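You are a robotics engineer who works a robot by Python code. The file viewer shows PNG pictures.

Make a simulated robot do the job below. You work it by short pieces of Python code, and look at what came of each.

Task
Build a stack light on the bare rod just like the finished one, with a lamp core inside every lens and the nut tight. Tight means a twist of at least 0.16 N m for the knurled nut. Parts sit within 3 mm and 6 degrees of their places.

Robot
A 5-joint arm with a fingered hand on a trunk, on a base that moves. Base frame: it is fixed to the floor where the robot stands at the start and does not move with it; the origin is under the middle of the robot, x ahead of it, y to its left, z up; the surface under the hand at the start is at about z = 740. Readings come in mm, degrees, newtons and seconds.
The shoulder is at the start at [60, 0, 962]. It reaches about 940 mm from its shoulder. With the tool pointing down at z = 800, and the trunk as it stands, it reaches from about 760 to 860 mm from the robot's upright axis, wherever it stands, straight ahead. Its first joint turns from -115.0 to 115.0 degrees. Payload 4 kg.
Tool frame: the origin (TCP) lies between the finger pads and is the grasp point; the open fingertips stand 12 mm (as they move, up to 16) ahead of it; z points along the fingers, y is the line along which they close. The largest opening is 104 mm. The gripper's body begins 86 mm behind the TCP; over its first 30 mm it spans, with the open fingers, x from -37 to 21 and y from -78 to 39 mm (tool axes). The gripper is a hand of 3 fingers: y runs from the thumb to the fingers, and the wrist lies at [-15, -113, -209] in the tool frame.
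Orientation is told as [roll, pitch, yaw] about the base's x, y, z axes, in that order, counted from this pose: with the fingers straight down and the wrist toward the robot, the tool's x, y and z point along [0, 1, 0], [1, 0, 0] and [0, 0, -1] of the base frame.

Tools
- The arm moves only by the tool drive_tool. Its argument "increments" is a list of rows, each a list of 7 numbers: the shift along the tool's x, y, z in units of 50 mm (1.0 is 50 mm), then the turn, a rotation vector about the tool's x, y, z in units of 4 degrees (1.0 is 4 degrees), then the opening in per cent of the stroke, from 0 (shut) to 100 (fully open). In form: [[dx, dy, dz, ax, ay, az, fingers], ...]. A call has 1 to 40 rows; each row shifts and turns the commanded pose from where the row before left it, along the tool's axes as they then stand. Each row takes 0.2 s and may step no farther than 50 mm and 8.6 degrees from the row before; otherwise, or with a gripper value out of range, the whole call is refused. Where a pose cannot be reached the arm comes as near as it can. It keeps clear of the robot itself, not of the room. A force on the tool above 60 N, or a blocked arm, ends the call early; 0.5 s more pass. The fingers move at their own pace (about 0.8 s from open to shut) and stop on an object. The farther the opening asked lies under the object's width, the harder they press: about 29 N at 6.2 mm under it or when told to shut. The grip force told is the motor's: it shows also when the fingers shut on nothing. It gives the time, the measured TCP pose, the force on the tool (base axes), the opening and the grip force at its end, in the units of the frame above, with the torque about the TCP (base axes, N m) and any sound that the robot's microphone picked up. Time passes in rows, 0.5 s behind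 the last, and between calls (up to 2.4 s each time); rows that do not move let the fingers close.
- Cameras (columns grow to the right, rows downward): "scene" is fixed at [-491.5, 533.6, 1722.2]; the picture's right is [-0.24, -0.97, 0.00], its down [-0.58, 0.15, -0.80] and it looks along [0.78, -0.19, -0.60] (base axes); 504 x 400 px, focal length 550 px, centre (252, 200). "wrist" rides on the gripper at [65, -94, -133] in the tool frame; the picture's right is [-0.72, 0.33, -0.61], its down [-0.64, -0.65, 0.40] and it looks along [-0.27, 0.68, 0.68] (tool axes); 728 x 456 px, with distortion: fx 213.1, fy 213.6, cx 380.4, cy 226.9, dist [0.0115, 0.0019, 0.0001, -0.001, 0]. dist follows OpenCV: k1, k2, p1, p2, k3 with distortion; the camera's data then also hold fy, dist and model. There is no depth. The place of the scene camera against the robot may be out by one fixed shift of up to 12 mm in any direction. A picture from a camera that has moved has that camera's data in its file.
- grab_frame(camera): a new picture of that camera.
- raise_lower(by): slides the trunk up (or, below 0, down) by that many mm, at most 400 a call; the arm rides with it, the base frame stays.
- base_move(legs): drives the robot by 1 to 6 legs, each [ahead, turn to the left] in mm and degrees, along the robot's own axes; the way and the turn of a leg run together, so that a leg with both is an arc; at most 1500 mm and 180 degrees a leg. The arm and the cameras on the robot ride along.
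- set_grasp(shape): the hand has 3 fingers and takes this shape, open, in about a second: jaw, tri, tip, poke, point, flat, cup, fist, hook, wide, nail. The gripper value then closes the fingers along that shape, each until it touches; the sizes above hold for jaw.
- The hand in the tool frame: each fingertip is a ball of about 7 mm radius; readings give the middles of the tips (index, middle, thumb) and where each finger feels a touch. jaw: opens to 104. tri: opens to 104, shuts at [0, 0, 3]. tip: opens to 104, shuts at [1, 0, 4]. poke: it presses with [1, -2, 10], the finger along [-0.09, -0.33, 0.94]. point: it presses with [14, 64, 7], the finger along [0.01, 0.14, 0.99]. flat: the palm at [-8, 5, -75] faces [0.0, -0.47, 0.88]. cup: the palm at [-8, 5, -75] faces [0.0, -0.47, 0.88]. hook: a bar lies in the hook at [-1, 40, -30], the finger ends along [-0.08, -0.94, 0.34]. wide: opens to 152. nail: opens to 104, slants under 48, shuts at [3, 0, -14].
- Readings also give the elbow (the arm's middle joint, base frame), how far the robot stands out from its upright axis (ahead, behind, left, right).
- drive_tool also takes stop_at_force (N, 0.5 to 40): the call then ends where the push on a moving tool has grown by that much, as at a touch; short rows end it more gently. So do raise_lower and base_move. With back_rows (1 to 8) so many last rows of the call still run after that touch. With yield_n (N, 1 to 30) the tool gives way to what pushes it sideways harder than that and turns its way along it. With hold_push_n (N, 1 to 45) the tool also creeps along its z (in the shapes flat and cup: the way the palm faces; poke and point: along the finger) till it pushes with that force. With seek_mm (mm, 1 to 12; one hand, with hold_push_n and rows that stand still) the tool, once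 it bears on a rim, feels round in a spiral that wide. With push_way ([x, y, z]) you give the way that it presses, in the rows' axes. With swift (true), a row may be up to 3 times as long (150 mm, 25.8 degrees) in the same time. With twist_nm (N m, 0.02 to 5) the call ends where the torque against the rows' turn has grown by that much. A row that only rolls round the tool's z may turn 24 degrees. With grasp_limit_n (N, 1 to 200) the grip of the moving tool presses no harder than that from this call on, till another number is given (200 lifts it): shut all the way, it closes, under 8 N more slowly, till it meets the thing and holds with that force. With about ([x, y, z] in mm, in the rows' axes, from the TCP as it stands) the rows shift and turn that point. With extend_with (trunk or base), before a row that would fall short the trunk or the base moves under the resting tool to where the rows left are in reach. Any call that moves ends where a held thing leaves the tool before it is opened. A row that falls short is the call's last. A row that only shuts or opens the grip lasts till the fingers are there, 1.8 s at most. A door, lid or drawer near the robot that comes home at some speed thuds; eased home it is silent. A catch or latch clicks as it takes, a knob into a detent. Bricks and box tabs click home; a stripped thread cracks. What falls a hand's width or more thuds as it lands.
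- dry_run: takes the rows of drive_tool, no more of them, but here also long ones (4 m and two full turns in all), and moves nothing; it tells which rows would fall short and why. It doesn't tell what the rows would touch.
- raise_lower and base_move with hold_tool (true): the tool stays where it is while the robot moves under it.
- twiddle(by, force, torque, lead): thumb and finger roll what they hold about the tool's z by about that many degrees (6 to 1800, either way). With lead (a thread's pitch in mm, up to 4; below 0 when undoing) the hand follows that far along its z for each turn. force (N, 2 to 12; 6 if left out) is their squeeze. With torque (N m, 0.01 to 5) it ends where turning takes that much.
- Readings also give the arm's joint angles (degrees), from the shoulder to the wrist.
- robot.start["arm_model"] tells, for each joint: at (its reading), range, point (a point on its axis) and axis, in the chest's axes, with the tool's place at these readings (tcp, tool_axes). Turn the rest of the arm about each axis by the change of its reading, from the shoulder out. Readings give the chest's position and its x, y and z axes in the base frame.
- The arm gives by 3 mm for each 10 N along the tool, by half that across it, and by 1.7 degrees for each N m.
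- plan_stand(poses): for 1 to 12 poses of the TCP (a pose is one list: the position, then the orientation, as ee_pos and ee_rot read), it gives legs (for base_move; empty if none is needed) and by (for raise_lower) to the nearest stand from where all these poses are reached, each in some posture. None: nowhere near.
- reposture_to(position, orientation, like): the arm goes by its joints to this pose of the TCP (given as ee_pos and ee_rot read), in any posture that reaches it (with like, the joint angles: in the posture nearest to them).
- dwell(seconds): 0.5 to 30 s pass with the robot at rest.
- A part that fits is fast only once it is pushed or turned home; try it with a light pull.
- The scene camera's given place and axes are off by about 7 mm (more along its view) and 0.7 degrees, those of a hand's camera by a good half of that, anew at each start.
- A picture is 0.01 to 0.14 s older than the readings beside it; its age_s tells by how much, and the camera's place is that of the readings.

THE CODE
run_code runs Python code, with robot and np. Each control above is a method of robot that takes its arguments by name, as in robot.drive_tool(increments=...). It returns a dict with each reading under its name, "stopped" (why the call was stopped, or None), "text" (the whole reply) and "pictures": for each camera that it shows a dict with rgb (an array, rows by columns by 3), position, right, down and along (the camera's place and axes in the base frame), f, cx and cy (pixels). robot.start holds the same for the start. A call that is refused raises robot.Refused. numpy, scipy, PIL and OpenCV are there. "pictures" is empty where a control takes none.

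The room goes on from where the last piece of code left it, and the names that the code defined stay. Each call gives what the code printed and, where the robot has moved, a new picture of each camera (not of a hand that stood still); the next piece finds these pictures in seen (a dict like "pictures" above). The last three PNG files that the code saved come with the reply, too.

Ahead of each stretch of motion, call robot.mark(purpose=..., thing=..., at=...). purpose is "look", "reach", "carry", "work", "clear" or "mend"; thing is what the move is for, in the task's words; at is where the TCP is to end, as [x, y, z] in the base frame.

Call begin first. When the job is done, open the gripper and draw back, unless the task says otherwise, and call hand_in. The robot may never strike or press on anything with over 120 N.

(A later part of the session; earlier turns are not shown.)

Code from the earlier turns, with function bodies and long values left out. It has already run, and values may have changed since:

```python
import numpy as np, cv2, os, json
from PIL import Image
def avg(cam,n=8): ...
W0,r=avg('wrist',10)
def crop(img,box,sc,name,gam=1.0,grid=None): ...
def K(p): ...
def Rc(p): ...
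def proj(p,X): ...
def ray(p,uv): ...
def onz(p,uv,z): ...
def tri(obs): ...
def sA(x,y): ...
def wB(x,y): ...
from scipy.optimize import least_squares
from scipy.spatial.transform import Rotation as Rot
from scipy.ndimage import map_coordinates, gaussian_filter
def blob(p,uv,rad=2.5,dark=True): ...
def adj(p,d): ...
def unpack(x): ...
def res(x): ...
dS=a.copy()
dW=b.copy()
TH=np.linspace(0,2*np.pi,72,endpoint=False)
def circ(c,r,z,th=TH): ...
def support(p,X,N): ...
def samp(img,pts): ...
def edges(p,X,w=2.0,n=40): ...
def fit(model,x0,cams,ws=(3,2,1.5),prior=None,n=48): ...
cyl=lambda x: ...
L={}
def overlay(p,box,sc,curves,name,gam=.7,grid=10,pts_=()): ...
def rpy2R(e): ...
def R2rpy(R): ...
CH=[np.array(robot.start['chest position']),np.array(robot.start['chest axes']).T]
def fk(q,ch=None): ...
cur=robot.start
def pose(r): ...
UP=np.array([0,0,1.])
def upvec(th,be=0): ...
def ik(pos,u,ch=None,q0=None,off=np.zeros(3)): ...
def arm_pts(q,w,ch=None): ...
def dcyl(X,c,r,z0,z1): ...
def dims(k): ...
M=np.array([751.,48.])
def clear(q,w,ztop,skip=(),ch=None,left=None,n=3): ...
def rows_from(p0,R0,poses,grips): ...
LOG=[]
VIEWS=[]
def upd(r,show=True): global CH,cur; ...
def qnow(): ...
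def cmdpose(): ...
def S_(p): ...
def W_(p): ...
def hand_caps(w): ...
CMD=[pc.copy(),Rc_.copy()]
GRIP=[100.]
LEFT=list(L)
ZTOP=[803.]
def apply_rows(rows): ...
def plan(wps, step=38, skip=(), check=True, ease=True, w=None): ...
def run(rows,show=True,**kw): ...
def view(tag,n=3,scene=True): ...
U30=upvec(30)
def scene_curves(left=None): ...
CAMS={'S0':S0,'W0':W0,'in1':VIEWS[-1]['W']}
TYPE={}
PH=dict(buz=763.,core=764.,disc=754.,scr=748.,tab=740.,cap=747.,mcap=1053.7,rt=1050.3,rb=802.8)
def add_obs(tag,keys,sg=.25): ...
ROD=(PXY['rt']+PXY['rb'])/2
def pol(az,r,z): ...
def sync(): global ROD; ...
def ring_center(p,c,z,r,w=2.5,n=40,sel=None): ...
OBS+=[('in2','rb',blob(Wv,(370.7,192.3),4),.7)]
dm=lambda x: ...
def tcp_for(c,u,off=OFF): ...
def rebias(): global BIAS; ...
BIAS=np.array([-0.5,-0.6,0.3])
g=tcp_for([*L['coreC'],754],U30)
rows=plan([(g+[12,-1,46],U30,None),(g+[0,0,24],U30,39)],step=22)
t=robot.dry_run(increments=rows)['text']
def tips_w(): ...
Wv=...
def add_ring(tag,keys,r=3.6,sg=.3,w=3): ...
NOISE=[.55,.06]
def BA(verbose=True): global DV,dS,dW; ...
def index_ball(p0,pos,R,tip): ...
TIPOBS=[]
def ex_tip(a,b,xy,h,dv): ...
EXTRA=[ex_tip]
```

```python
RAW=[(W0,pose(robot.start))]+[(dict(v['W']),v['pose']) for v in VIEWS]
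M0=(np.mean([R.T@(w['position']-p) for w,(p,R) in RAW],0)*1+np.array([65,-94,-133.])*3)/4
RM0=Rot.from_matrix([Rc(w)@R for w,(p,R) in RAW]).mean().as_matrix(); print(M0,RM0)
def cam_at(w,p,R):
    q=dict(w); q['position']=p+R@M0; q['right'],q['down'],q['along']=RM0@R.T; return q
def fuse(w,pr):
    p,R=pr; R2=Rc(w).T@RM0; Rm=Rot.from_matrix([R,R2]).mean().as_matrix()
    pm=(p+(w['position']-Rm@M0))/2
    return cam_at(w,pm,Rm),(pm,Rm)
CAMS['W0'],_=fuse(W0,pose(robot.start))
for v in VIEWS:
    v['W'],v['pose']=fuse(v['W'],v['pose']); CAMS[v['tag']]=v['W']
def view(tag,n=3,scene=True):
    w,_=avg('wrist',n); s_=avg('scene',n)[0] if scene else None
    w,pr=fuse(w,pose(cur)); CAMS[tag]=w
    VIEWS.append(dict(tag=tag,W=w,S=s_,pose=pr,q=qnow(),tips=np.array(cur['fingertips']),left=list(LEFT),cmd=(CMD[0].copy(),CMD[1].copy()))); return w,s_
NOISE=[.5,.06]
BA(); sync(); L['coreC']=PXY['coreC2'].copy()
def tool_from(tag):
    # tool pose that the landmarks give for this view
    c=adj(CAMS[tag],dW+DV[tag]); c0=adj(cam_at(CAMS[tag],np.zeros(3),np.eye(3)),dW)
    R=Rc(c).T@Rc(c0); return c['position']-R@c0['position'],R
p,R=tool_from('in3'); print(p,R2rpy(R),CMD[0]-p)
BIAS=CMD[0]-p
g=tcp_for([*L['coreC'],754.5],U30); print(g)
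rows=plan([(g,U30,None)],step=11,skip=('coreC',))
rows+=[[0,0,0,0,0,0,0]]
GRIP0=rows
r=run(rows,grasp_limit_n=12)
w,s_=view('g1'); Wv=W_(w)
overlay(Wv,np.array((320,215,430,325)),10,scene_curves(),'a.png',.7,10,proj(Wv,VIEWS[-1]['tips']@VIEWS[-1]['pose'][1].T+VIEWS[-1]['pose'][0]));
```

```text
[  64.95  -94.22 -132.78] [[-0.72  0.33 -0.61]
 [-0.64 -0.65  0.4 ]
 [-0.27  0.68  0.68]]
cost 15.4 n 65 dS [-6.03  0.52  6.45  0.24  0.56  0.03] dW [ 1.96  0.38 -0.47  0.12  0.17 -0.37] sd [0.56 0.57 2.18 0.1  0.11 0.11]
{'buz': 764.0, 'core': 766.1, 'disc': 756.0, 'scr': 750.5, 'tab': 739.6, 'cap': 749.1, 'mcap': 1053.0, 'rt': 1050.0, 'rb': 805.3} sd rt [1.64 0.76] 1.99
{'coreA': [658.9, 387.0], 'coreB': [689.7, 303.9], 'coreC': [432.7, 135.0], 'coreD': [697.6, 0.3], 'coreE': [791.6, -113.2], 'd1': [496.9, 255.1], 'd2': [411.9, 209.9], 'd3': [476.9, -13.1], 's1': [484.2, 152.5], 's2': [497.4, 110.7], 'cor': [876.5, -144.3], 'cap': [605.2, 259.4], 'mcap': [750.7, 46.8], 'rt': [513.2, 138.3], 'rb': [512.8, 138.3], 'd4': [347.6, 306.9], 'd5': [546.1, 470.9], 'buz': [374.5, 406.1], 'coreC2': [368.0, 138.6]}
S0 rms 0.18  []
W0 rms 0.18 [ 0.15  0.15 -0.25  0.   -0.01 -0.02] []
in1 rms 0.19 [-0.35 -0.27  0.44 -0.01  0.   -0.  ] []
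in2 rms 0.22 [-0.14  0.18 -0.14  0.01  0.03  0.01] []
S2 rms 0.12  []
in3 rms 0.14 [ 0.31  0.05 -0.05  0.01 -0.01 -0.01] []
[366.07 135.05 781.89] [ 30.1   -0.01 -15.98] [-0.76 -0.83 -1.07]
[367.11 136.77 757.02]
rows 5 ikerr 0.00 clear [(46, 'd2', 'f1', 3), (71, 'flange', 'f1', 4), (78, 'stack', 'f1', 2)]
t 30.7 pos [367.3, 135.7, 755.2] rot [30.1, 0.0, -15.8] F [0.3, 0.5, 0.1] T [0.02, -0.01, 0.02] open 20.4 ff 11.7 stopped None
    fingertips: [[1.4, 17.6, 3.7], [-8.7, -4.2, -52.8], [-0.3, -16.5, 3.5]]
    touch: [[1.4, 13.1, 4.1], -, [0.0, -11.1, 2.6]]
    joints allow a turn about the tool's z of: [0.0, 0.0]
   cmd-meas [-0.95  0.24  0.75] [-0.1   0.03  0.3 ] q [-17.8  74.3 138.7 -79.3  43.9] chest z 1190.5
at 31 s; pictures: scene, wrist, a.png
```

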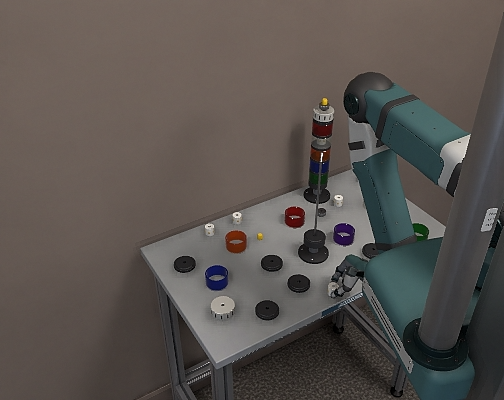

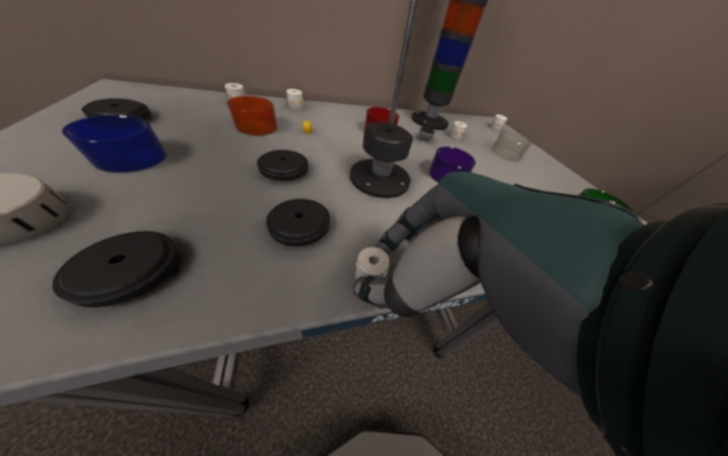

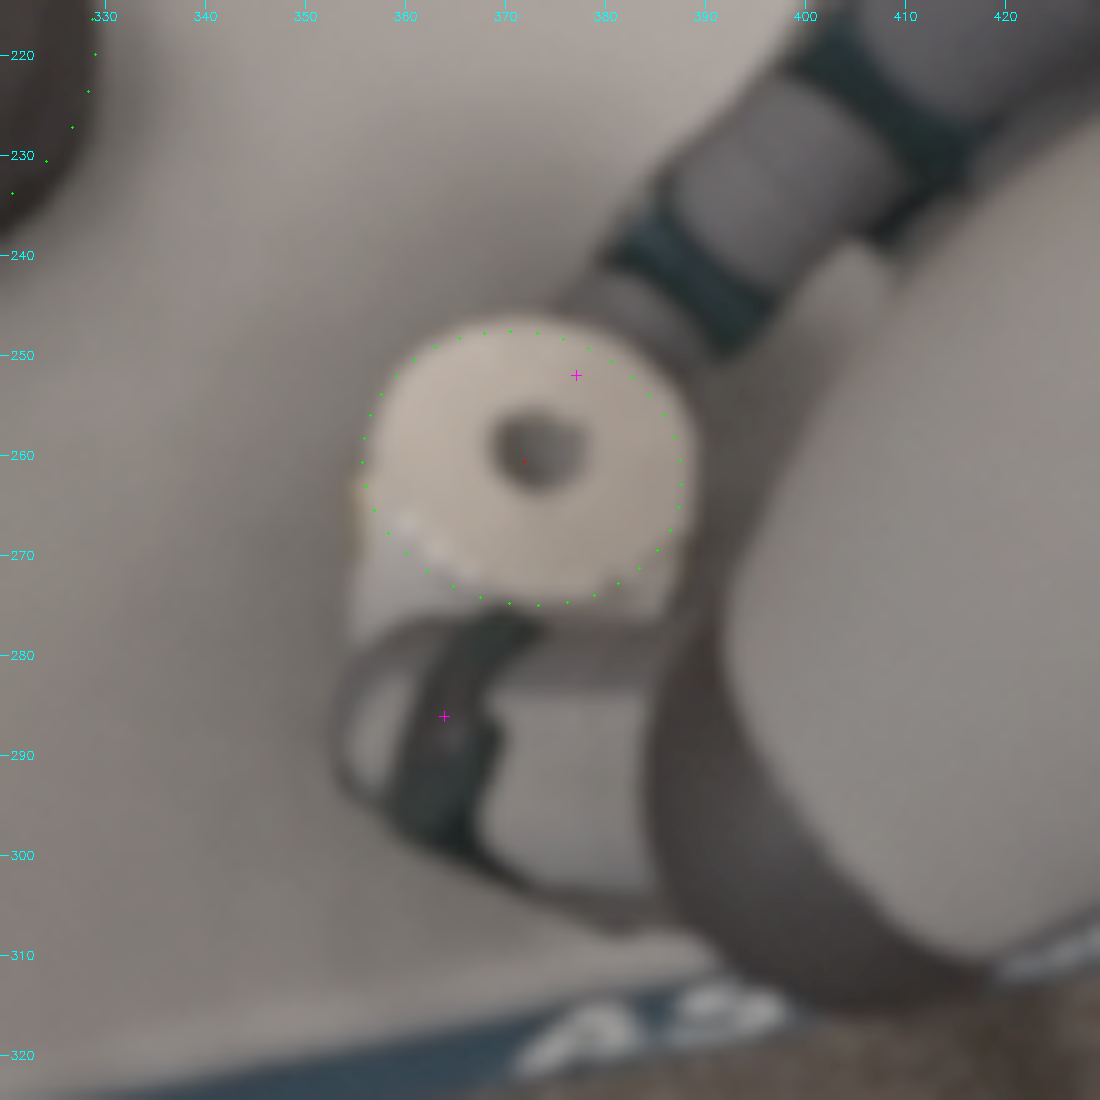

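```python
add_ring('g1',['d1','d2','d4'])
add_obs('g1',['s1','s2'],.3)
PXY['h1']=PXY['coreC2'].copy(); TYPE['h1']='core'; add_ring('g1',['h1'])
def tool_of(c,b):
    c0=adj(cam_at(c,np.zeros(3),np.eye(3)),b); R=Rc(c).T@Rc(c0); return c['position']-R@c0['position'],R
MID=[('g1','h1',1.0)]
def ex_mid(a,b,xy,h,dv):
    out=[]
    for tag,k,y in MID:
        p,R=tool_of(adj(CAMS[tag],b+dv[tag]),b); out.append(((R.T@(np.array([*xy[k],p[2]])-p))[1]-y)/.4)
    return np.array(out)
EXTRA=[ex_tip,ex_mid]
BA(); sync()
p,R=tool_from('g1'); HOLD=dict(top=R.T@(np.array([*PXY['h1'],PH['core']])-p),up=R.T@UP,h=25.); print(p,HOLD)
LEFT.remove('coreC')
robot.mark(purpose='carry',thing='lamp core',at=[*map(float,ROD),820.])
rows=plan([(p+[4,0,22],None,None),(pol(15,385,850),None,None),(pol(9.5,432,950),None,None),(pol(9.5,446,1065),None,None)],w=25)
t=robot.dry_run(increments=rows)['text']; print(t)
if t.startswith('every'):
    run(rows); w,s_=view('c1'); Wv=W_(w)
    overlay(Wv,np.array((250,190,430,360)),7,scene_curves(),'a.png',.7,10)
```

```text
d1 r 3.18 e 0.09 [0.19 0.32] [ 0.04 -0.06]
d2 r 3.20 e 0.08 [0.66 0.55] [ 0.6  -0.09]
d4 r 3.37 e 0.17 [0.87 1.26] [ 0.29 -0.11]
s1 [367.8  183.86] [0.51 0.1 ] 3.3
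s2 [401.85 183.42] [0.4  0.05] 3.1
h1 r 3.74 e 0.08 [1.09 0.41] [ 0.64 -0.32]
cost 17.1 n 71 dS [-6.23  0.81  7.12  0.25  0.55  0.03] dW [ 1.99  0.38  1.17  0.14  0.16 -0.38] sd [0.55 0.56 1.02 0.1  0.11 0.11]
{'buz': 762.5, 'core': 764.5, 'disc': 754.5, 'scr': 749.2, 'tab': 739.3, 'cap': 747.6, 'mcap': 1051.6, 'rt': 1048.7, 'rb': 803.8} sd rt [0.84 0.63] 1.37
{'coreA': [660.2, 386.8], 'coreB': [691.1, 303.6], 'coreC': [433.8, 134.6], 'coreD': [698.8, -0.3], 'coreE': [792.9, -113.9], 'd1': [498.1, 254.8], 'd2': [413.0, 209.6], 'd3': [477.9, -13.6], 's1': [485.3, 152.1], 's2': [498.5, 110.3], 'cor': [876.6, -144.4], 'cap': [606.4, 259.1], 'mcap': [752.0, 46.3], 'rt': [514.4, 137.9], 'rb': [514.0, 137.9], 'd4': [348.6, 306.7], 'd5': [547.4, 470.8], 'buz': [375.5, 405.9], 'coreC2': [369.1, 138.2], 'h1': [369.4, 137.8]}
S0 rms 0.19  []
W0 rms 0.18 [ 0.14  0.12 -0.25 -0.01 -0.01 -0.02] []
in1 rms 0.18 [-0.27 -0.3   0.42 -0.02 -0.    0.  ] []
in2 rms 0.23 [-0.04  0.3  -0.1   0.01  0.03  0.02] []
S2 rms 0.12  []
in3 rms 0.13 [ 0.45  0.23 -0.07  0.01 -0.01  0.  ] []
g1 rms 0.14 [-0.26 -0.24 -0.01  0.01  0.01 -0.02] []
[367.92 136.08 754.99] {'top': array([ 6.59,  0.93, -7.21]), 'up': array([ 0.5 , -0.  , -0.87]), 'h': 25.0}
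rows 12 ikerr 0.00 clear [(46, 'd2', 'f1', 0), (52, 'rod', 'th', 10), (56, 'stack', 'f1', 3), (78, 'flange', 'f1', 0)]
every row is in reach
fingertips at the last pose, as now bent (base frame): [[516.0, 67.0, 1061.0], [480.0, 45.0, 1105.0], [487.0, 82.0, 1062.0]]
t 33.5 pos [498.7, 72.2, 1063.8] rot [29.9, 0.2, -28.9] F [-0.1, -0.7, 0.1] T [0.04, 0.01, 0.0] open 20.1 ff 12.2 stopped None
    fingertips: [[1.4, 17.6, 3.7], [-9.1, -2.6, -57.9], [1.0, -15.8, 2.7]]
    touch: [[0.6, 13.5, 3.4], -, [1.7, -10.0, 3.1]]
    joints allow a turn about the tool's z of: [0.0, 0.0]
   cmd-meas [0.43 0.58 0.13] [-0.01 -0.22  0.33] q [ -4.8   5.8 143.5 -15.4  43.9] chest z 1190.5
at 34 s; pictures: scene, wrist, a.png
```

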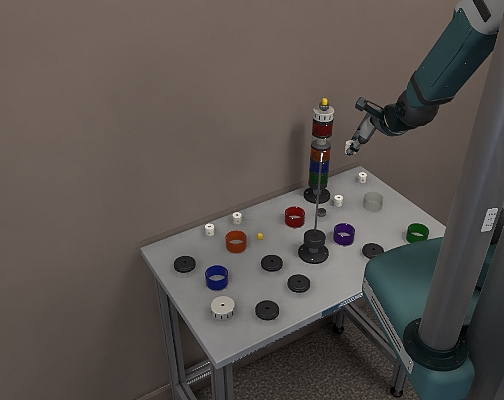

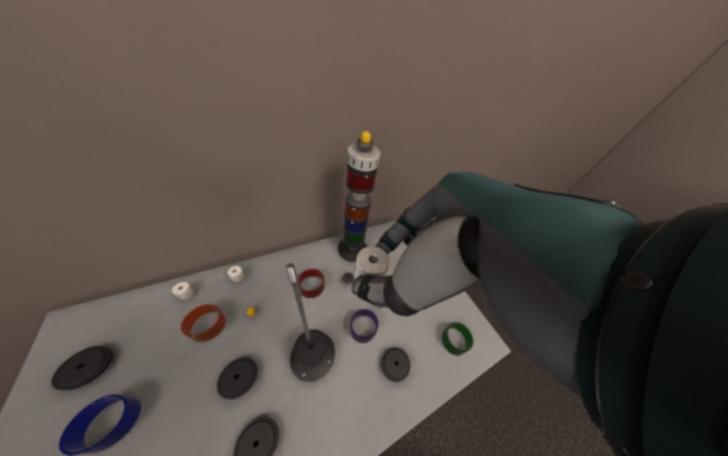

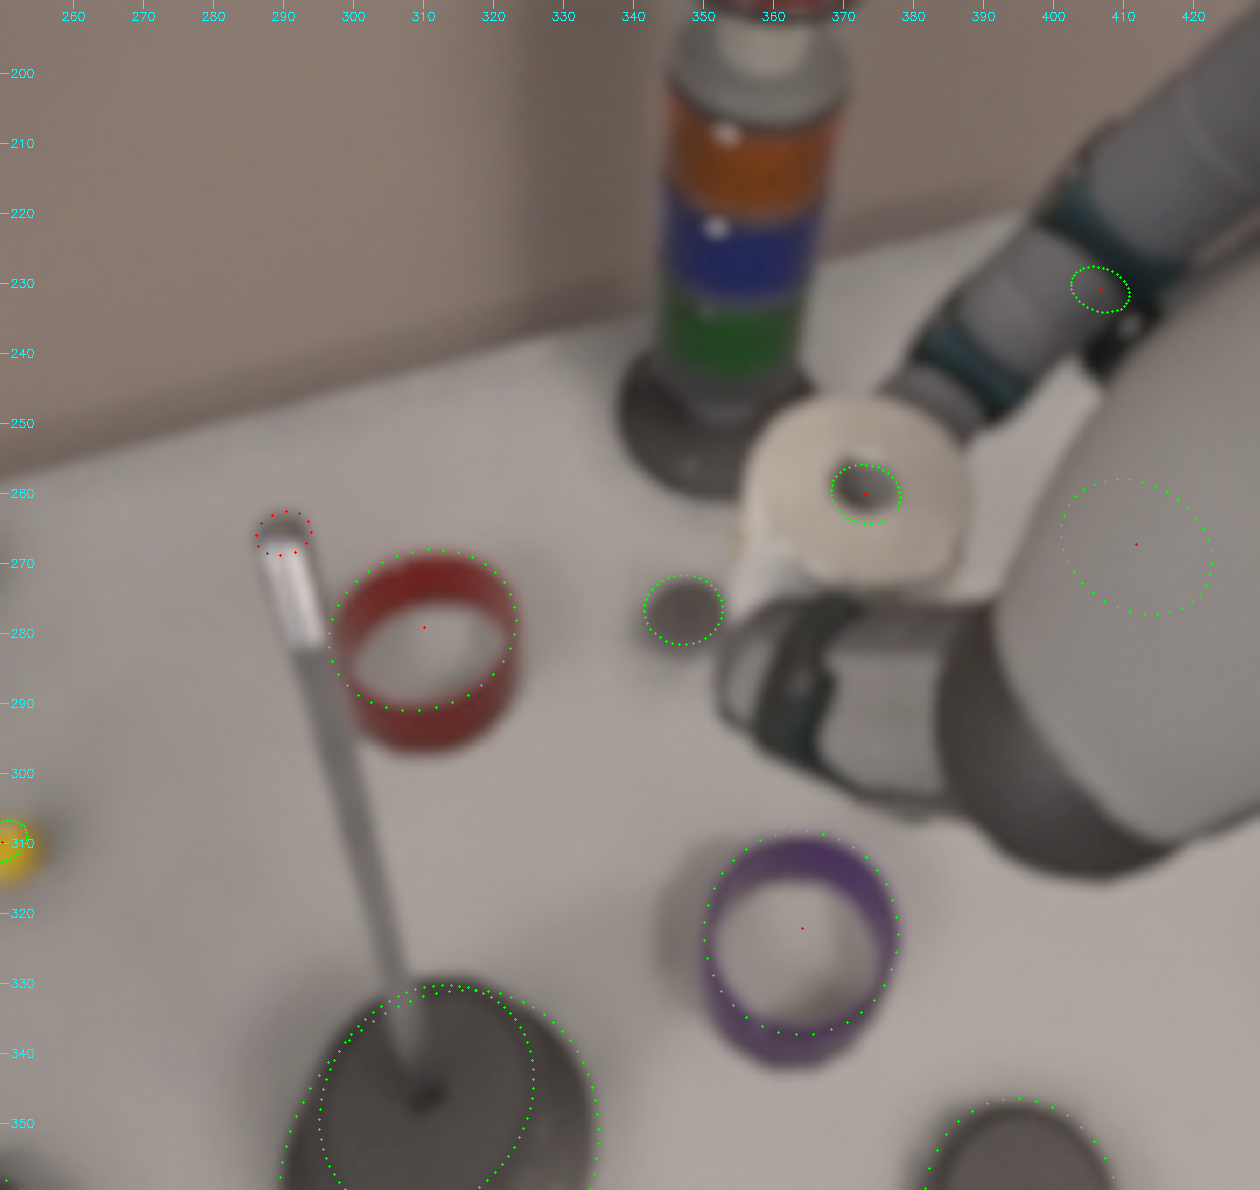

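```python
add_obs('c1',['coreA','coreB','d1','d2','d3','d5','s1','s2'])
OBS+=[('c1','rt',np.array([289.7,265.6]),.5),('c1','rb',blob(Wv,(310.4,346.3),3),.6)]
RODOBS=[]
def rod_pts(tag,zs,cam=None):
    p=cam or (W_(CAMS[tag]) if tag[0]!='S' else S_(CAMS[tag])); img=p['f32'].astype(np.float32); out=[]
    for z in zs:
        u=proj(p,[[*ROD,z],[*ROD,z+1]]); d=u[1]-u[0]; d/=np.linalg.norm(d); n=np.array([-d[1],d[0]])
        hw=np.abs((proj(p,circ(ROD,3,z))-u[0])@n).max()
        t=np.arange(-hw-3,hw+3.01,.1); pr=np.mean([samp(img,u[0]+d*s+n*t[:,None]) for s in(-1,0,1)],0)
        g=np.linalg.norm(pr[10:]-pr[:-10],axis=1); tt=t[5:-5]
        l=tt[tt<-hw*.3][g[tt<-hw*.3].argmax()]; r=tt[tt>hw*.3][g[tt>hw*.3].argmax()]
        out.append((z,u[0]+n*(l+r)/2,n,(l+r)/2,(r-l)/2/hw*3))
    return out
for tag,zs in [('in1',[1035,1005,990,975,900,880]),('c1',[1035,1005,985,960,930,900,870]),('W0',[1035,990,950,900]),('in2',[880,900,920,940]),('in3',[880,900,920,940])]:
    o=rod_pts(tag,zs); print(tag,[(z,round(c,2),round(r,2)) for z,_,_,c,r in o])
    RODOBS+=[(tag,z,u,n) for z,u,n,c,r in o if 2.3<r<3.8]
def ex_rod(a,b,xy,h,dv):
    out=[]; cams={}
    for tag,z,u,n in RODOBS:
        if tag not in cams: cams[tag]=adj(CAMS[tag],b+dv[tag])
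        f=(z-803)/246; out.append((proj(cams[tag],[*(xy['rt']*f+xy['rb']*(1-f)),z])[0]-u)@n/.35)
    return np.array(out)
EXTRA=[ex_tip,ex_mid,ex_rod]
BA(); sync()
def camT(w): return adj(cam_at(w,np.zeros(3),np.eye(3)),dW)
def tcirc(c,up,r,dz,th=TH):
    e1=np.cross([0,1,0],up); e1/=np.linalg.norm(e1); e2=np.cross(up,e1)
    return c+up*dz+r*(np.outer(np.cos(th),e1)+np.outer(np.sin(th),e2))
def held_top(w,H,r=3.6):
    c=camT(w); up=H['up']; e1=np.cross([0,1,0],up); e1/=np.linalg.norm(e1); e2=np.cross(up,e1)
    u0=proj(c,H['top'])[0]; ub=blob(c,u0,7.5); d=ray(c,ub); t0=c['position']+d*((H['top']-c['position'])@up)/(d@up)
    x,e=fit(lambda x:tcirc(t0+e1*x[0]+e2*x[1],up,x[2],0),[0,0,r],[c],(2,1.5,1.2))
    return t0+e1*x[0]+e2*x[1],x[2],e
p,R=tool_from('g1'); HOLD=dict(top=R.T@(np.array([*PXY['h1'],PH['core']])-p),up=R.T@UP,h=25.); print(HOLD)
for v in VIEWS[-2:]: print(v['tag'],held_top(v['W'],HOLD))
ims=[]
for v in VIEWS[-2:]:
    c=camT(v['W']); t_,_,_=held_top(v['W'],HOLD); up=HOLD['up']
    ims.append(overlay(c,np.array((345,235,400,300)),12,[(tcirc(t_,up,12.7,0),(0,255,0)),(tcirc(t_,up,12.7,-25),(0,255,255)),(tcirc(t_,up,3.7,0,TH[::3]),(255,0,0))],None,.9,10))
Image.fromarray(np.hstack(ims)).save('a.png')
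p,R=tool_from('c1'); print(p,R2rpy(R),CMD[0]-p)
X=[tcirc(t_,up,12.7,0)@R.T+p,tcirc(t_,up,12.7,-25)@R.T+p]
overlay(S_(VIEWS[-1]['S']),np.array((315,125,375,170)),16,[(X[0],(0,255,0)),(X[1],(0,255,255))],'b.png',.9,10);
```

```text
coreA [179.88 287.6 ] [-0.23  0.35] 2.7
coreB [233.88 270.64] [-0.24  0.27] 2.2
d1 [236.14 376.32] [-0.52  0.53] 3.0
d2 [255.45 443.43] [-0.46  0.82] 4.2
d3 [396.22 362.76] [-0.07  0.46] 2.5
d5 [ 79.43 365.84] [-0.63  0.36] 4.3
s1 [303.51 374.41] [0.11 0.46] 2.8
s2 [344.07 369.32] [15.76  8.26] 2.6
in1 [(1035, np.float64(0.51), np.float64(2.16)), (1005, np.float64(0.31), np.float64(2.31)), (990, np.float64(0.66), np.float64(3.8)), (975, np.float64(0.81), np.float64(2.89)), (900, np.float64(0.16), np.float64(2.49)), (880, np.float64(0.19), np.float64(2.52))]
c1 [(1035, np.float64(-0.68), np.float64(2.0)), (1005, np.float64(0.07), np.float64(2.89)), (985, np.float64(-0.4), np.float64(2.53)), (960, np.float64(-0.41), np.float64(2.48)), (930, np.float64(-0.36), np.float64(2.49)), (900, np.float64(-0.41), np.float64(2.39)), (870, np.float64(-0.38), np.float64(3.16))]
W0 [(1035, np.float64(-1.25), np.float64(2.0)), (990, np.float64(0.79), np.float64(2.28)), (950, np.float64(0.72), np.float64(1.88)), (900, np.float64(0.1), np.float64(3.09))]
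in2 [(880, np.float64(-0.03), np.float64(2.59)), (900, np.float64(0.03), np.float64(2.67)), (920, np.float64(-1.4), np.float64(1.81)), (940, np.float64(-0.36), np.float64(1.14))]
in3 [(880, np.float64(-0.36), np.float64(2.76)), (900, np.float64(-1.36), np.float64(2.17)), (920, np.float64(-0.42), np.float64(1.31)), (940, np.float64(0.46), np.float64(3.19))]
cost 109.1 n 81 dS [-5.07  0.71  6.78  0.25  0.6   0.06] dW [ 2.11  0.52  1.36  0.09  0.2  -0.34] sd [0.54 0.52 1.   0.08 0.1  0.1 ]
{'buz': 762.3, 'core': 764.6, 'disc': 754.5, 'scr': 749.5, 'tab': 739.4, 'cap': 747.6, 'mcap': 1051.7, 'rt': 1049.4, 'rb': 803.8} sd rt [0.76 0.54] 1.33
{'coreA': [660.0, 387.0], 'coreB': [690.9, 303.9], 'coreC': [433.9, 134.6], 'coreD': [698.9, 0.0], 'coreE': [793.0, -113.5], 'd1': [498.0, 254.9], 'd2': [413.0, 209.6], 'd3': [478.2, -13.6], 's1': [485.2, 152.0], 's2': [497.4, 110.0], 'cor': [876.8, -143.8], 'cap': [606.3, 259.2], 'mcap': [752.0, 46.6], 'rt': [514.4, 137.8], 'rb': [514.0, 138.0], 'd4': [348.5, 306.5], 'd5': [547.2, 470.9], 'buz': [375.3, 405.9], 'coreC2': [369.1, 138.2], 'h1': [369.3, 137.8]}
S0 rms 0.19  []
W0 rms 0.21 [ 0.13  0.06 -0.25 -0.   -0.01 -0.03] []
in1 rms 0.24 [-0.33 -0.35  0.28  0.   -0.    0.01] []
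in2 rms 0.24 [-0.01  0.34 -0.2   0.02  0.04  0.  ] []
S2 rms 0.10  []
in3 rms 0.21 [ 0.27  0.18 -0.06  0.02 -0.03  0.04] []
g1 rms 0.22 [-0.23 -0.21 -0.08  0.01  0.01 -0.03] []
c1 rms 3.86 [ 0.16  0.02  0.31 -0.04  0.02 -0.01] [('s2', [-15.7, -7.1])]
{'top': array([ 6.6 ,  0.93, -7.25]), 'up': array([ 0.5 , -0.  , -0.87]), 'h': 25.0}
g1 (array([ 6.61,  0.9 , -7.24]), np.float64(3.7456841412262145), np.float64(0.08398110201937925))
c1 (array([ 7.06,  1.19, -6.98]), np.float64(3.528905066891948), np.float64(0.1564101615633149))
[ 499.19   71.94 1063.98] [ 29.98   0.13 -28.94] [-0.07  0.84 -0.05]
at 34 s; pictures: a.png, b.png
```

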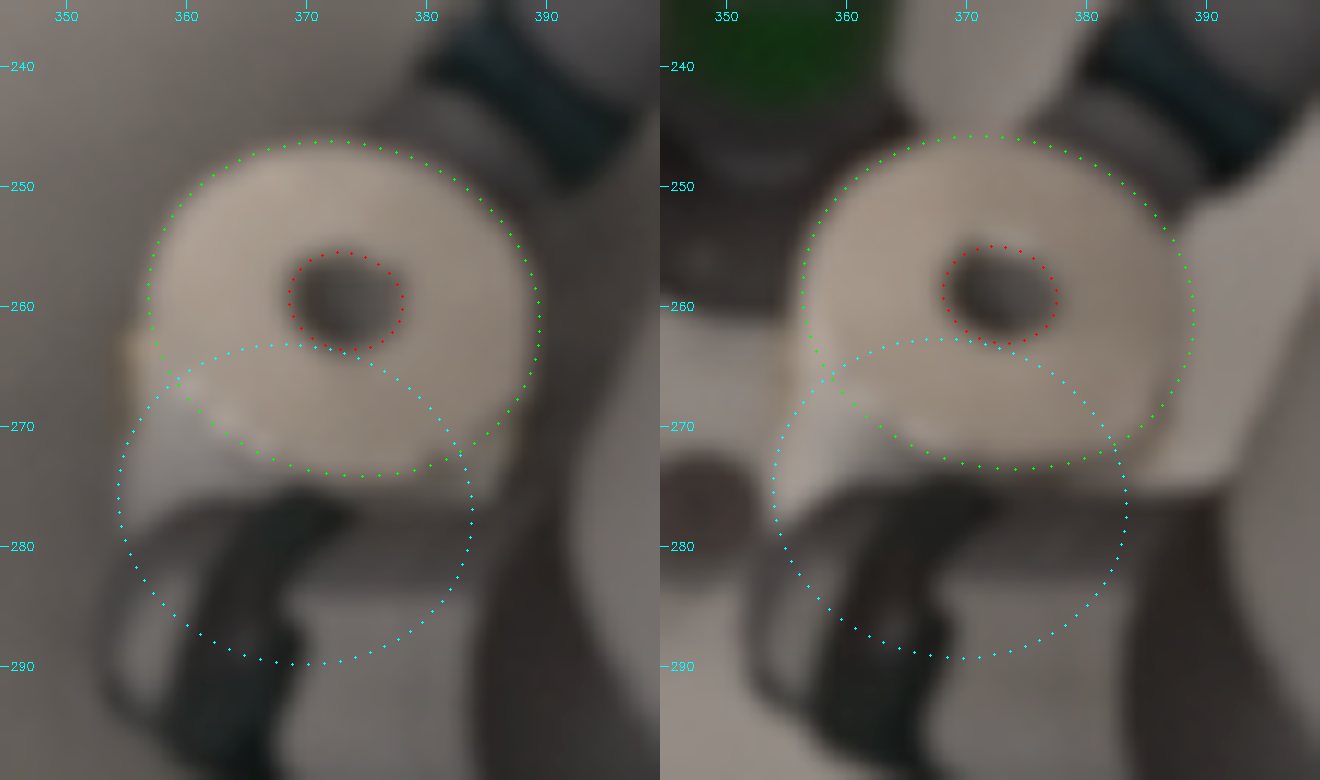

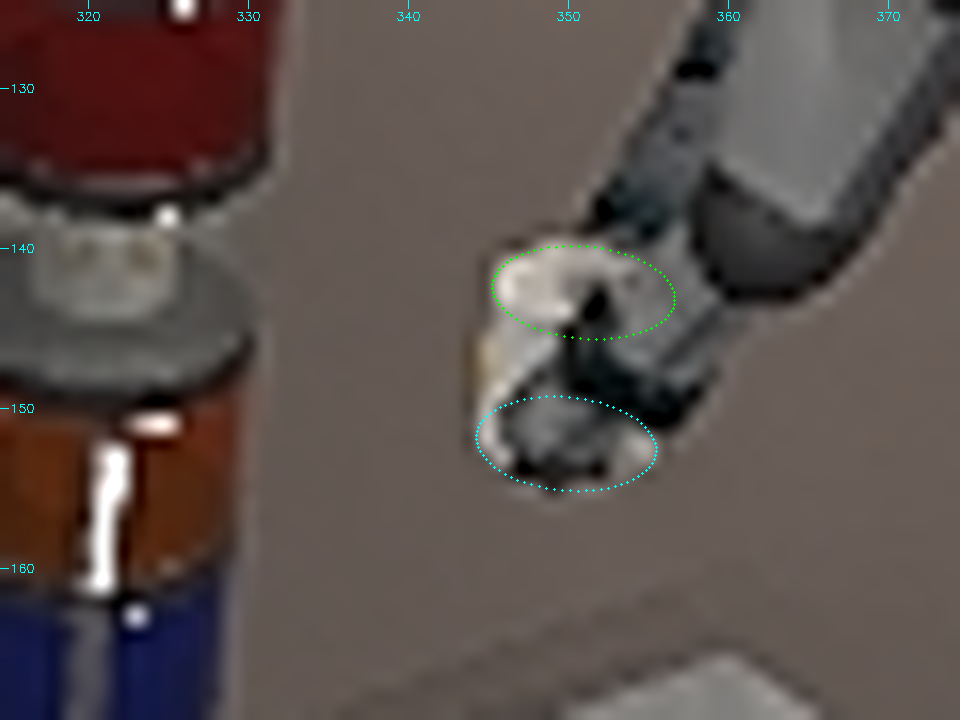

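```python
OBS[:]=[o for o in OBS if not(o[0]=='c1' and o[1]=='s2')]
BA(False); sync()
RT=np.array([*PXY['rt'],PH['rt']]); print(RT)
HOLD['top']=held_top(VIEWS[-1]['W'],HOLD)[0]
def bottom(H): return H['top']-H['up']*H['h']
BIAS=CMD[0]-tool_from('c1')[0]
g=tcp_for(RT+[0,0,6],HOLD['up'],bottom(HOLD)); print(g)
rows=plan([(g+[-5,-22,3],HOLD['up'],None),(g,None,None)],step=20,w=25)
run(rows); w,s_=view('c2'); Wv=W_(w)
def rod_curves(r=2.5,z0=805): 
    return [(circ(ROD,r,RT[2],TH[::4]),(255,0,0)),(np.c_[np.tile(ROD,(40,1)),np.linspace(z0,RT[2],40)],(255,255,0))]
overlay(Wv,np.array((300,220,430,380)),7,scene_curves()+rod_curves(),'a.png',.7,10)
overlay(S_(s_),np.array((300,125,350,175)),16,rod_curves(),'b.png',.9,10);
```

```text
[ 514.47  137.72 1049.27]
[ 512.4   135.76 1070.69]
rows 6 ikerr 0.00 clear [(15, 'rod', 'f1', 5), (182, 'model', 'f1', 5), (245, 'wall', 'f1', 5), (255, 'stack', 'th', 0)]
t 35.0 pos [513.9, 136.9, 1068.4] rot [29.8, 0.3, -21.1] F [-0.3, -0.1, -0.5] T [0.02, -0.01, 0.01] open 20.1 ff 11.5 stopped None
    fingertips: [[1.4, 17.6, 3.7], [-9.1, -2.6, -57.9], [1.0, -15.8, 2.7]]
    touch: [[1.0, 13.1, 4.3], -, [0.9, -9.7, 3.5]]
    joints allow a turn about the tool's z of: [0.0, 0.0]
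   cmd-meas [-1.47 -0.27  2.18] [ 0.18 -0.38 -0.1 ] q [-12.4   8.8 138.1 -12.9  43.8] chest z 1190.5
at 35 s; pictures: scene, wrist, a.png, b.png
```

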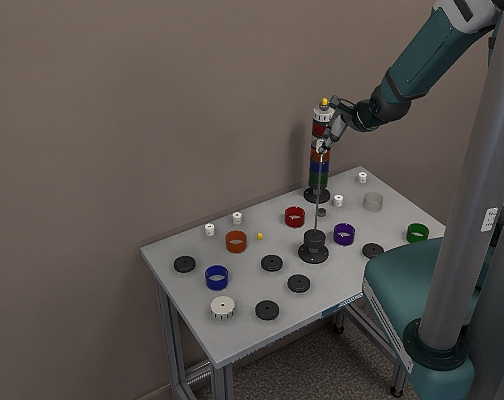

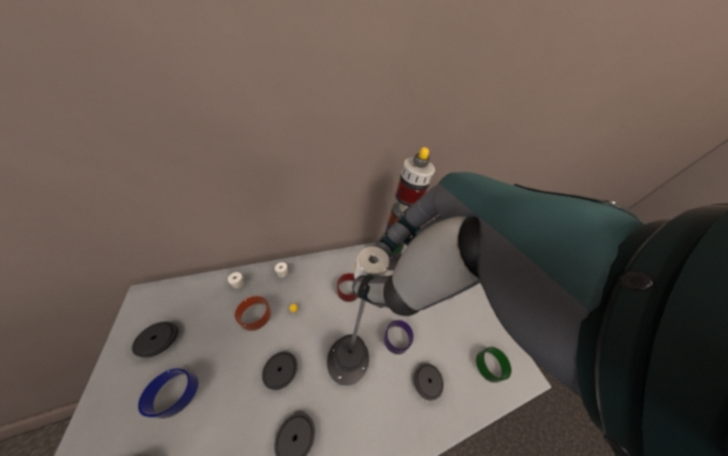

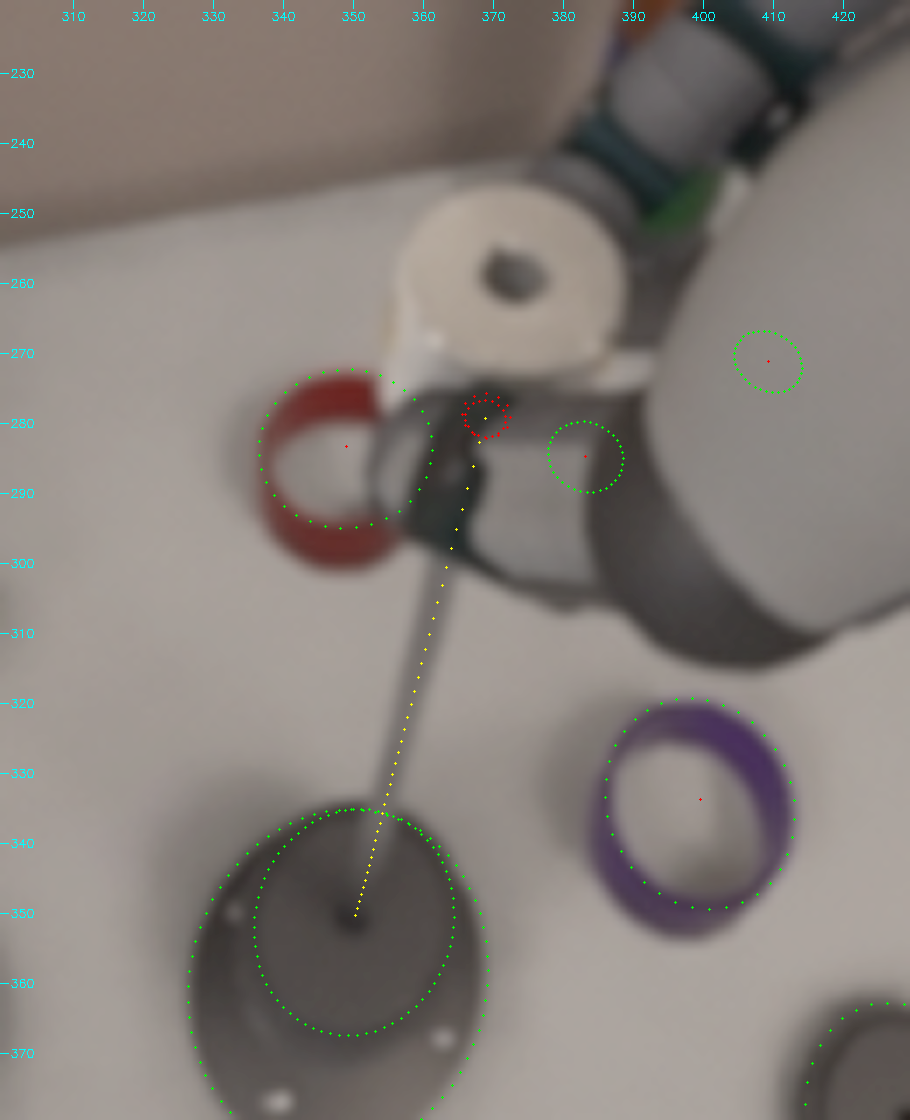

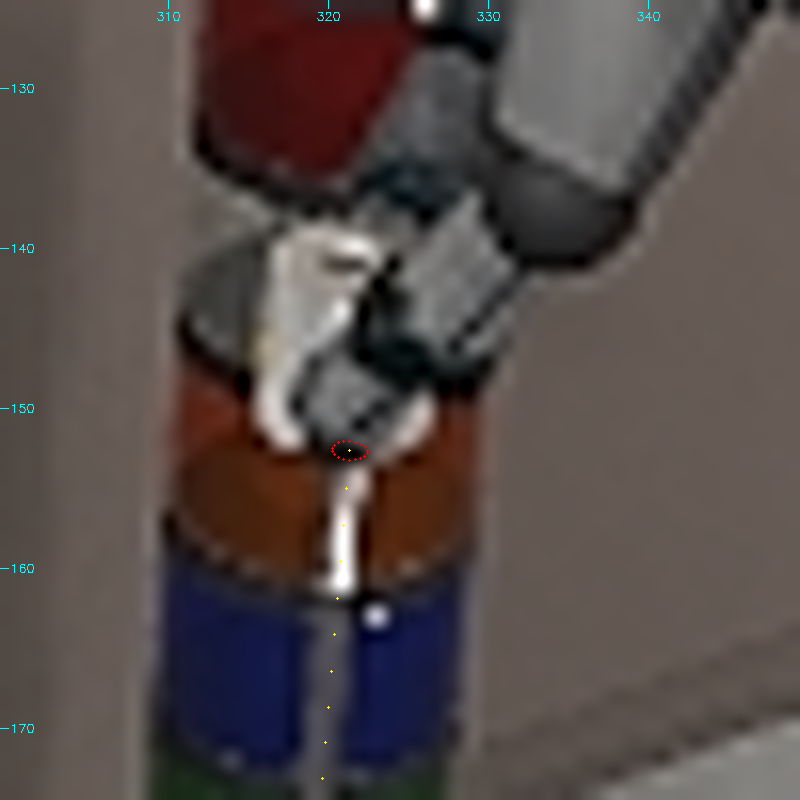

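```python
HANDPOLY=np.array([(320,300),(335,255),(345,225),(375,200),(435,165),(520,170),(728,190),(728,456),(590,456),(540,380),(480,305),(425,335),(375,365),(318,370)],np.int32)
def in_hand(u,held=None):
    poly=HANDPOLY if held is None else held
    return cv2.pointPolygonTest(poly.reshape(-1,1,2),(float(u[0]),float(u[1])),True)>-4
HP_SMALL=np.array([(345,300),(348,245),(372,232),(435,168),(520,175),(728,195),(728,456),(600,456),(540,375),(480,295),(420,325),(370,322)],np.int32)
def hidden(p,X,skip):
    T=np.linspace(0.02,0.97,120)[:,None]; Y=p['position']*(1-T)+np.array(X)*T
    Y=Y[np.linalg.norm(Y-X,axis=1)>7]
    if (dcyl(Y,ROD,5,740,1052)<0).any() or (dcyl(Y,ROD,30,775,ZTOP[0]+2)<0).any() or (dcyl(Y,M,31,740,1062)<0).any(): return True
    for k in LEFT:
        if k!=skip and (dcyl(Y,L[k],dims(k)[0]+2,740,741+dims(k)[1])<0).any(): return True
    return False
def blob2(p,u0,rad,dark=True):
    g=gaussian_filter(p['f32'].mean(2),.5); u=np.array(u0,float)
    a=np.arange(-rad,rad+.01,.25); X,Y=np.meshgrid(a,a); m=X**2+Y**2<=rad**2
    for it in range(5):
        v=map_coordinates(g,[u[1]+Y[m],u[0]+X[m]],order=1); v=-v if dark else v
        w=np.clip(v-(np.median(v)*.55+v.max()*.45),0,None); u=u+np.array([(w*X[m]).sum(),(w*Y[m]).sum()])/w.sum()
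    return u
def marks(tag,poly=HP_SMALL,skip=()):
    p=W_(CAMS[tag]); out=[]
    for k in [k for k in LEFT if k in PXY and k!='cap' and k not in skip]+['s1','s2']:
        z=PH[TYPE[k]]; X=np.array([*PXY[k],z])
        if (Rc(p)@(X-p['position']))[2]<30: continue
        u0=proj(p,X)[0]; sz=np.abs(proj(p,circ(X[:2],3.6 if k[0]!='s' else 3,z))-u0).max()
        if not(sz+4<u0[0]<724-sz and sz+4<u0[1]<452-sz) or in_hand(u0,poly) or hidden(p,X,k): continue
        d=X-p['position']; el=np.degrees(np.arcsin(-d[2]/np.linalg.norm(d)))
        if el<22: continue
        u=blob2(p,u0,max(2.3,sz*1.4+.7),k[0]!='s'); sg=.25*max(1,sz/3)*(1.6 if k[0]=='s' else 1)
        if sz>3.8 and k[0]!='s':
            try:
                x,e,u2=ring_center(p,onz(p,u,z),z,3.6,max(1.5,sz*.5))
                if 2.6<x[2]<4.6: u=u2; sg=.3*max(1,sz/5)
            except Exception: pass
        if np.linalg.norm(u-u0)<3.5: out.append((tag,k,u,sg))
        else: print('  landmark off:',k,u-u0)
    return out
def rod_obs(tag,poly=HP_SMALL):
    p=W_(CAMS[tag]); zs=[]
    for z in np.arange(ZTOP[0]+30,1015,12.):
        X=np.array([*ROD,z]); u=proj(p,X)[0]
        if (Rc(p)@(X-p['position']))[2]>30 and 8<u[0]<720 and 8<u[1]<448 and not in_hand(u,poly): zs.append(z)
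    return [(tag,z,u,n) for z,u,n,c,r in rod_pts(tag,zs) if 2.3<r<2.85 and abs(c)<2.5] if zs else []
def locate(tag,poly=HP_SMALL,skip=(),keep=False,verbose=True):
    ob=marks(tag,poly,skip); ro=rod_obs(tag,poly)
    def r(d):
        p=adj(CAMS[tag],dW+d); out=[d[:3]/NOISE[0],d[3:]/NOISE[1]]
        if ob: out.append(((proj(p,[[*PXY[o[1]],PH[TYPE[o[1]]]] for o in ob])-[o[2] for o in ob])/np.array([o[3] for o in ob])[:,None]).ravel())
        if ro: out.append(np.array([(proj(p,[*ROD,z])[0]-u)@n/(.2*len(ro)**.5) for _,z,u,n in ro]))
        return np.concatenate(out)
    o=least_squares(r,np.zeros(6),loss='soft_l1',f_scale=1.5); DV[tag]=o.x
    if verbose: print('  locate',tag,'d',o.x,'marks',[x[1] for x in ob],'rod',len(ro),'rms %.2f'%np.sqrt((o.fun[6:]**2).mean() if len(o.fun)>6 else 0))
    if keep: OBS.extend(ob); RODOBS.extend(ro[::3])
    return tool_from(tag)
p,R=locate('c2',keep=True); print(p,R2rpy(R),'cmd-true',CMD[0]-p)
t_,r_,e_=held_top(VIEWS[-1]['W'],HOLD); print(t_,r_)
print('bottom - rod tip',p+R@bottom(HOLD)-RT)
BA(False); sync(); RT=np.array([*PXY['rt'],PH['rt']]); p,R=tool_from('c2'); print(RT,p,dW)
HOLD['top']=held_top(VIEWS[-1]['W'],HOLD)[0]
print('bottom - rod tip',p+R@bottom(HOLD)-RT, 'axis',R@HOLD['up'])
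```

```text
locate c2 d [ 0.34 -0.29 -0.07 -0.03 -0.01 -0.03] marks ['coreA', 'coreB', 'd1', 'd2', 'd3', 'd5', 's1', 's2'] rod 6 rms 0.42
[ 514.3   136.12 1068.45] [ 29.92   0.19 -21.2 ] cmd-true [-1.86  0.51  2.14]
[ 6.96  1.16 -7.04] 3.506120671673024
bottom - rod tip [1.83 0.33 3.75]
[ 514.45  137.84 1049.16] [ 514.24  136.28 1068.35] [ 2.15  0.55  1.36  0.07  0.21 -0.31]
bottom - rod tip [1.73 0.31 3.76] axis [0. 0. 1.]
at 35 s; pictures: none, as the robot has not moved
```

```python
def rel(ds,grip=None,u=None):
    # rows for world shifts of the commanded pose (list of offsets from now), keeping the tilt and the arm's own yaw
    u=CMD[1].T@UP if u is None else u; q=qnow(); poses=[]
    for d in ds:
        q,e=ik(CMD[0]+d-BIAS,u,None,q); assert e<.5,e; poses.append((CMD[0]+np.array(d,float),fk(q)[1]))
    g=[GRIP[0]]*len(ds) if grip is None else (list(grip) if np.ndim(grip) else [grip]*len(ds))
    return rows_from(CMD[0],CMD[1],poses,g)
BIAS=CMD[0]-p
c=np.array([-1.7,-.3,0])
rows=rel([c+[0,0,-.7],c+[0,0,-2],c+[0,0,-5],c+[0,0,-9],c+[0,0,-14],c+[0,0,-19],c+[0,0,-24],c+[0,0,-29],c+[0,0,-34]])
run(rows,stop_at_force=3); w,s_=view('c3'); Wv=W_(w)
p,R=locate('c3'); print(p,'cmd-true',CMD[0]-p)
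print('bottom - rod tip',p+R@bottom(HOLD)-RT)
overlay(adj(w,dW+DV['c3']),np.array((340,225,410,310)),12,rod_curves()[:1],'a.png',.9,10);
```

```text
t 37.2 pos [511.8, 137.4, 1036.6] rot [29.9, 0.1, -21.1] F [1.3, -0.8, 0.3] T [0.01, -0.03, 0.0] open 19.1 ff 11.6 stopped None
    fingertips: [[0.6, 18.1, 4.0], [-9.1, -2.6, -57.9], [1.1, -15.2, 3.3]]
    touch: [[0.9, 13.6, 4.3], -, [0.3, -9.7, 3.0]]
    joints allow a turn about the tool's z of: [0.0, 0.0]
   cmd-meas [-1.07 -1.07 -0.02] [ 0.16 -0.15 -0.08] q [-12.6  14.  139.3 -19.4  43.9] chest z 1190.5
  locate c3 d [ 0.17  0.35  0.17  0.02 -0.03 -0.01] marks ['coreA', 'coreB', 'd1', 'd2', 'd3', 'd5', 's1', 's2'] rod 3 rms 0.54
[ 511.51  136.68 1036.01] cmd-true [-0.78 -0.34  0.57]
bottom - rod tip [ -0.97   0.72 -28.57]
at 37 s; pictures: scene, wrist, a.png
```

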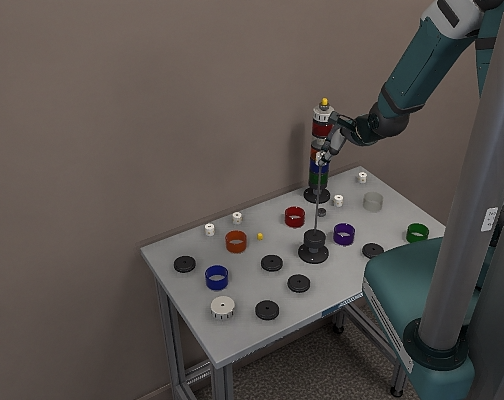

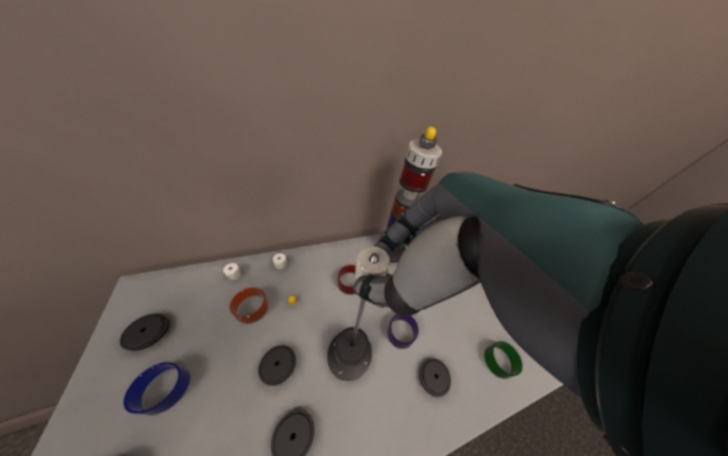

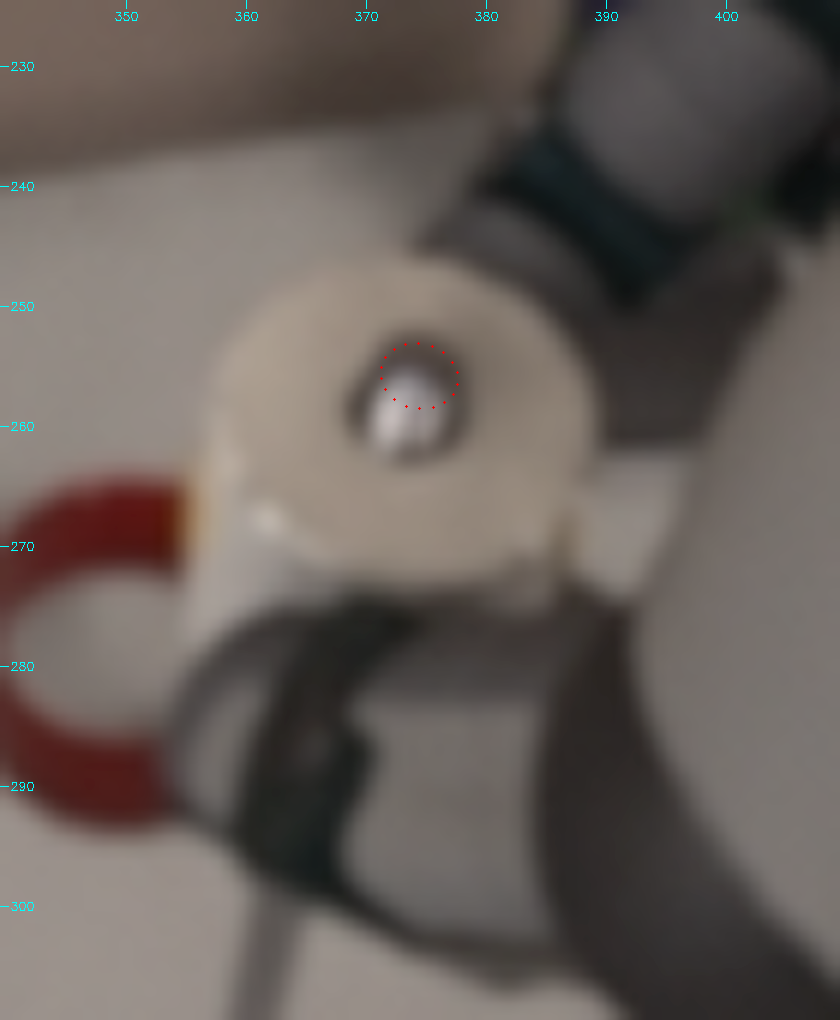

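```python
def slide(dz,c=(0,0),step=18):
    n=max(3,int(np.ceil(abs(dz)/step))+2); v=np.ones(n); v[0]=v[-1]=.35; v[1]=v[-2]=.75 if n>3 else 1
    f=np.cumsum(v)/v.sum(); fc=np.minimum(1,np.arange(1,n+1)/2)
    return rel([np.array([c[0]*b,c[1]*b,dz*a]) for a,b in zip(f,fc)])
BIAS=CMD[0]-p
zb=(p+R@bottom(HOLD))[2]
run(slide(PH['rb']+8-zb,(0.9,-0.6)))
run(rel([[0,0,-z] for z in (2,4,6,7.5,9,10.5,12)]),stop_at_force=2.5)
w,s_=view('c4'); p,R=locate('c4'); print(p,'cmd-true',CMD[0]-p,'bottom',p+R@bottom(HOLD))
overlay(adj(w,dW+DV['c4']),np.array((310,150,450,330)),6,rod_curves()+[(circ(ROD,24,PH['rb']),(0,255,0))],'a.png',.7,10)
crop(s_['rgb'],(280,190,370,270),10,'b.png',.7,10);
```

```text
t 40.4 pos [514.0, 137.3, 830.8] rot [29.9, 0.2, -21.1] F [-0.1, 0.9, -1.1] T [0.01, -0.02, -0.04] open 20.0 ff 11.7 stopped None
    fingertips: [[1.2, 16.2, 3.9], [-9.1, -2.6, -57.9], [0.8, -16.3, 2.9]]
    touch: [[1.1, 12.5, 4.5], -, [-0.4, -9.6, 2.3]]
    joints allow a turn about the tool's z of: [0.0, 0.0]
   cmd-meas [-2.37 -1.57 -3.02] [ 0.12 -0.25 -0.04] q [-12.5  54.  129.3 -49.3  43.9] chest z 1190.5
t 42.5 pos [513.8, 136.0, 816.6] rot [30.1, 0.0, -21.2] F [0.8, 0.0, 1.9] T [0.0, -0.02, 0.0] open 20.0 ff 12.5 stopped stopped in row 7: the force on the tool changed by as much as was asked; the commanded pose now lies on the row's line, as far along as the tool got
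    fingertips: [[1.2, 16.2, 3.9], [-9.1, -2.6, -57.9], [0.4, -16.1, 2.8]]
    touch: [[0.9, 13.0, 4.4], -, [0.7, -9.8, 2.9]]
    joints allow a turn about the tool's z of: [0.0, 0.0]
    stopped in row 7: the force on the tool changed by as much as was asked; the commanded pose now lies on the row's line, as far along as the tool got
cmd re-read [512.65 135.99 818.24] [ 30.12   0.01 -21.15]
   cmd-meas [-1.15 -0.01  1.64] [0.02 0.   0.05] q [-12.4  56.3 128.1 -50.5  43.9] chest z 1190.5
  locate c4 d [-0.38  0.16  0.09  0.04 -0.04  0.03] marks ['coreA', 'coreB', 'd1', 's1'] rod 3 rms 2.35
[513.88 136.14 816.41] cmd-true [-1.23 -0.15  1.83] bottom [515.87 138.02 800.99]
at 42 s; pictures: scene, wrist, a.png, b.png
```

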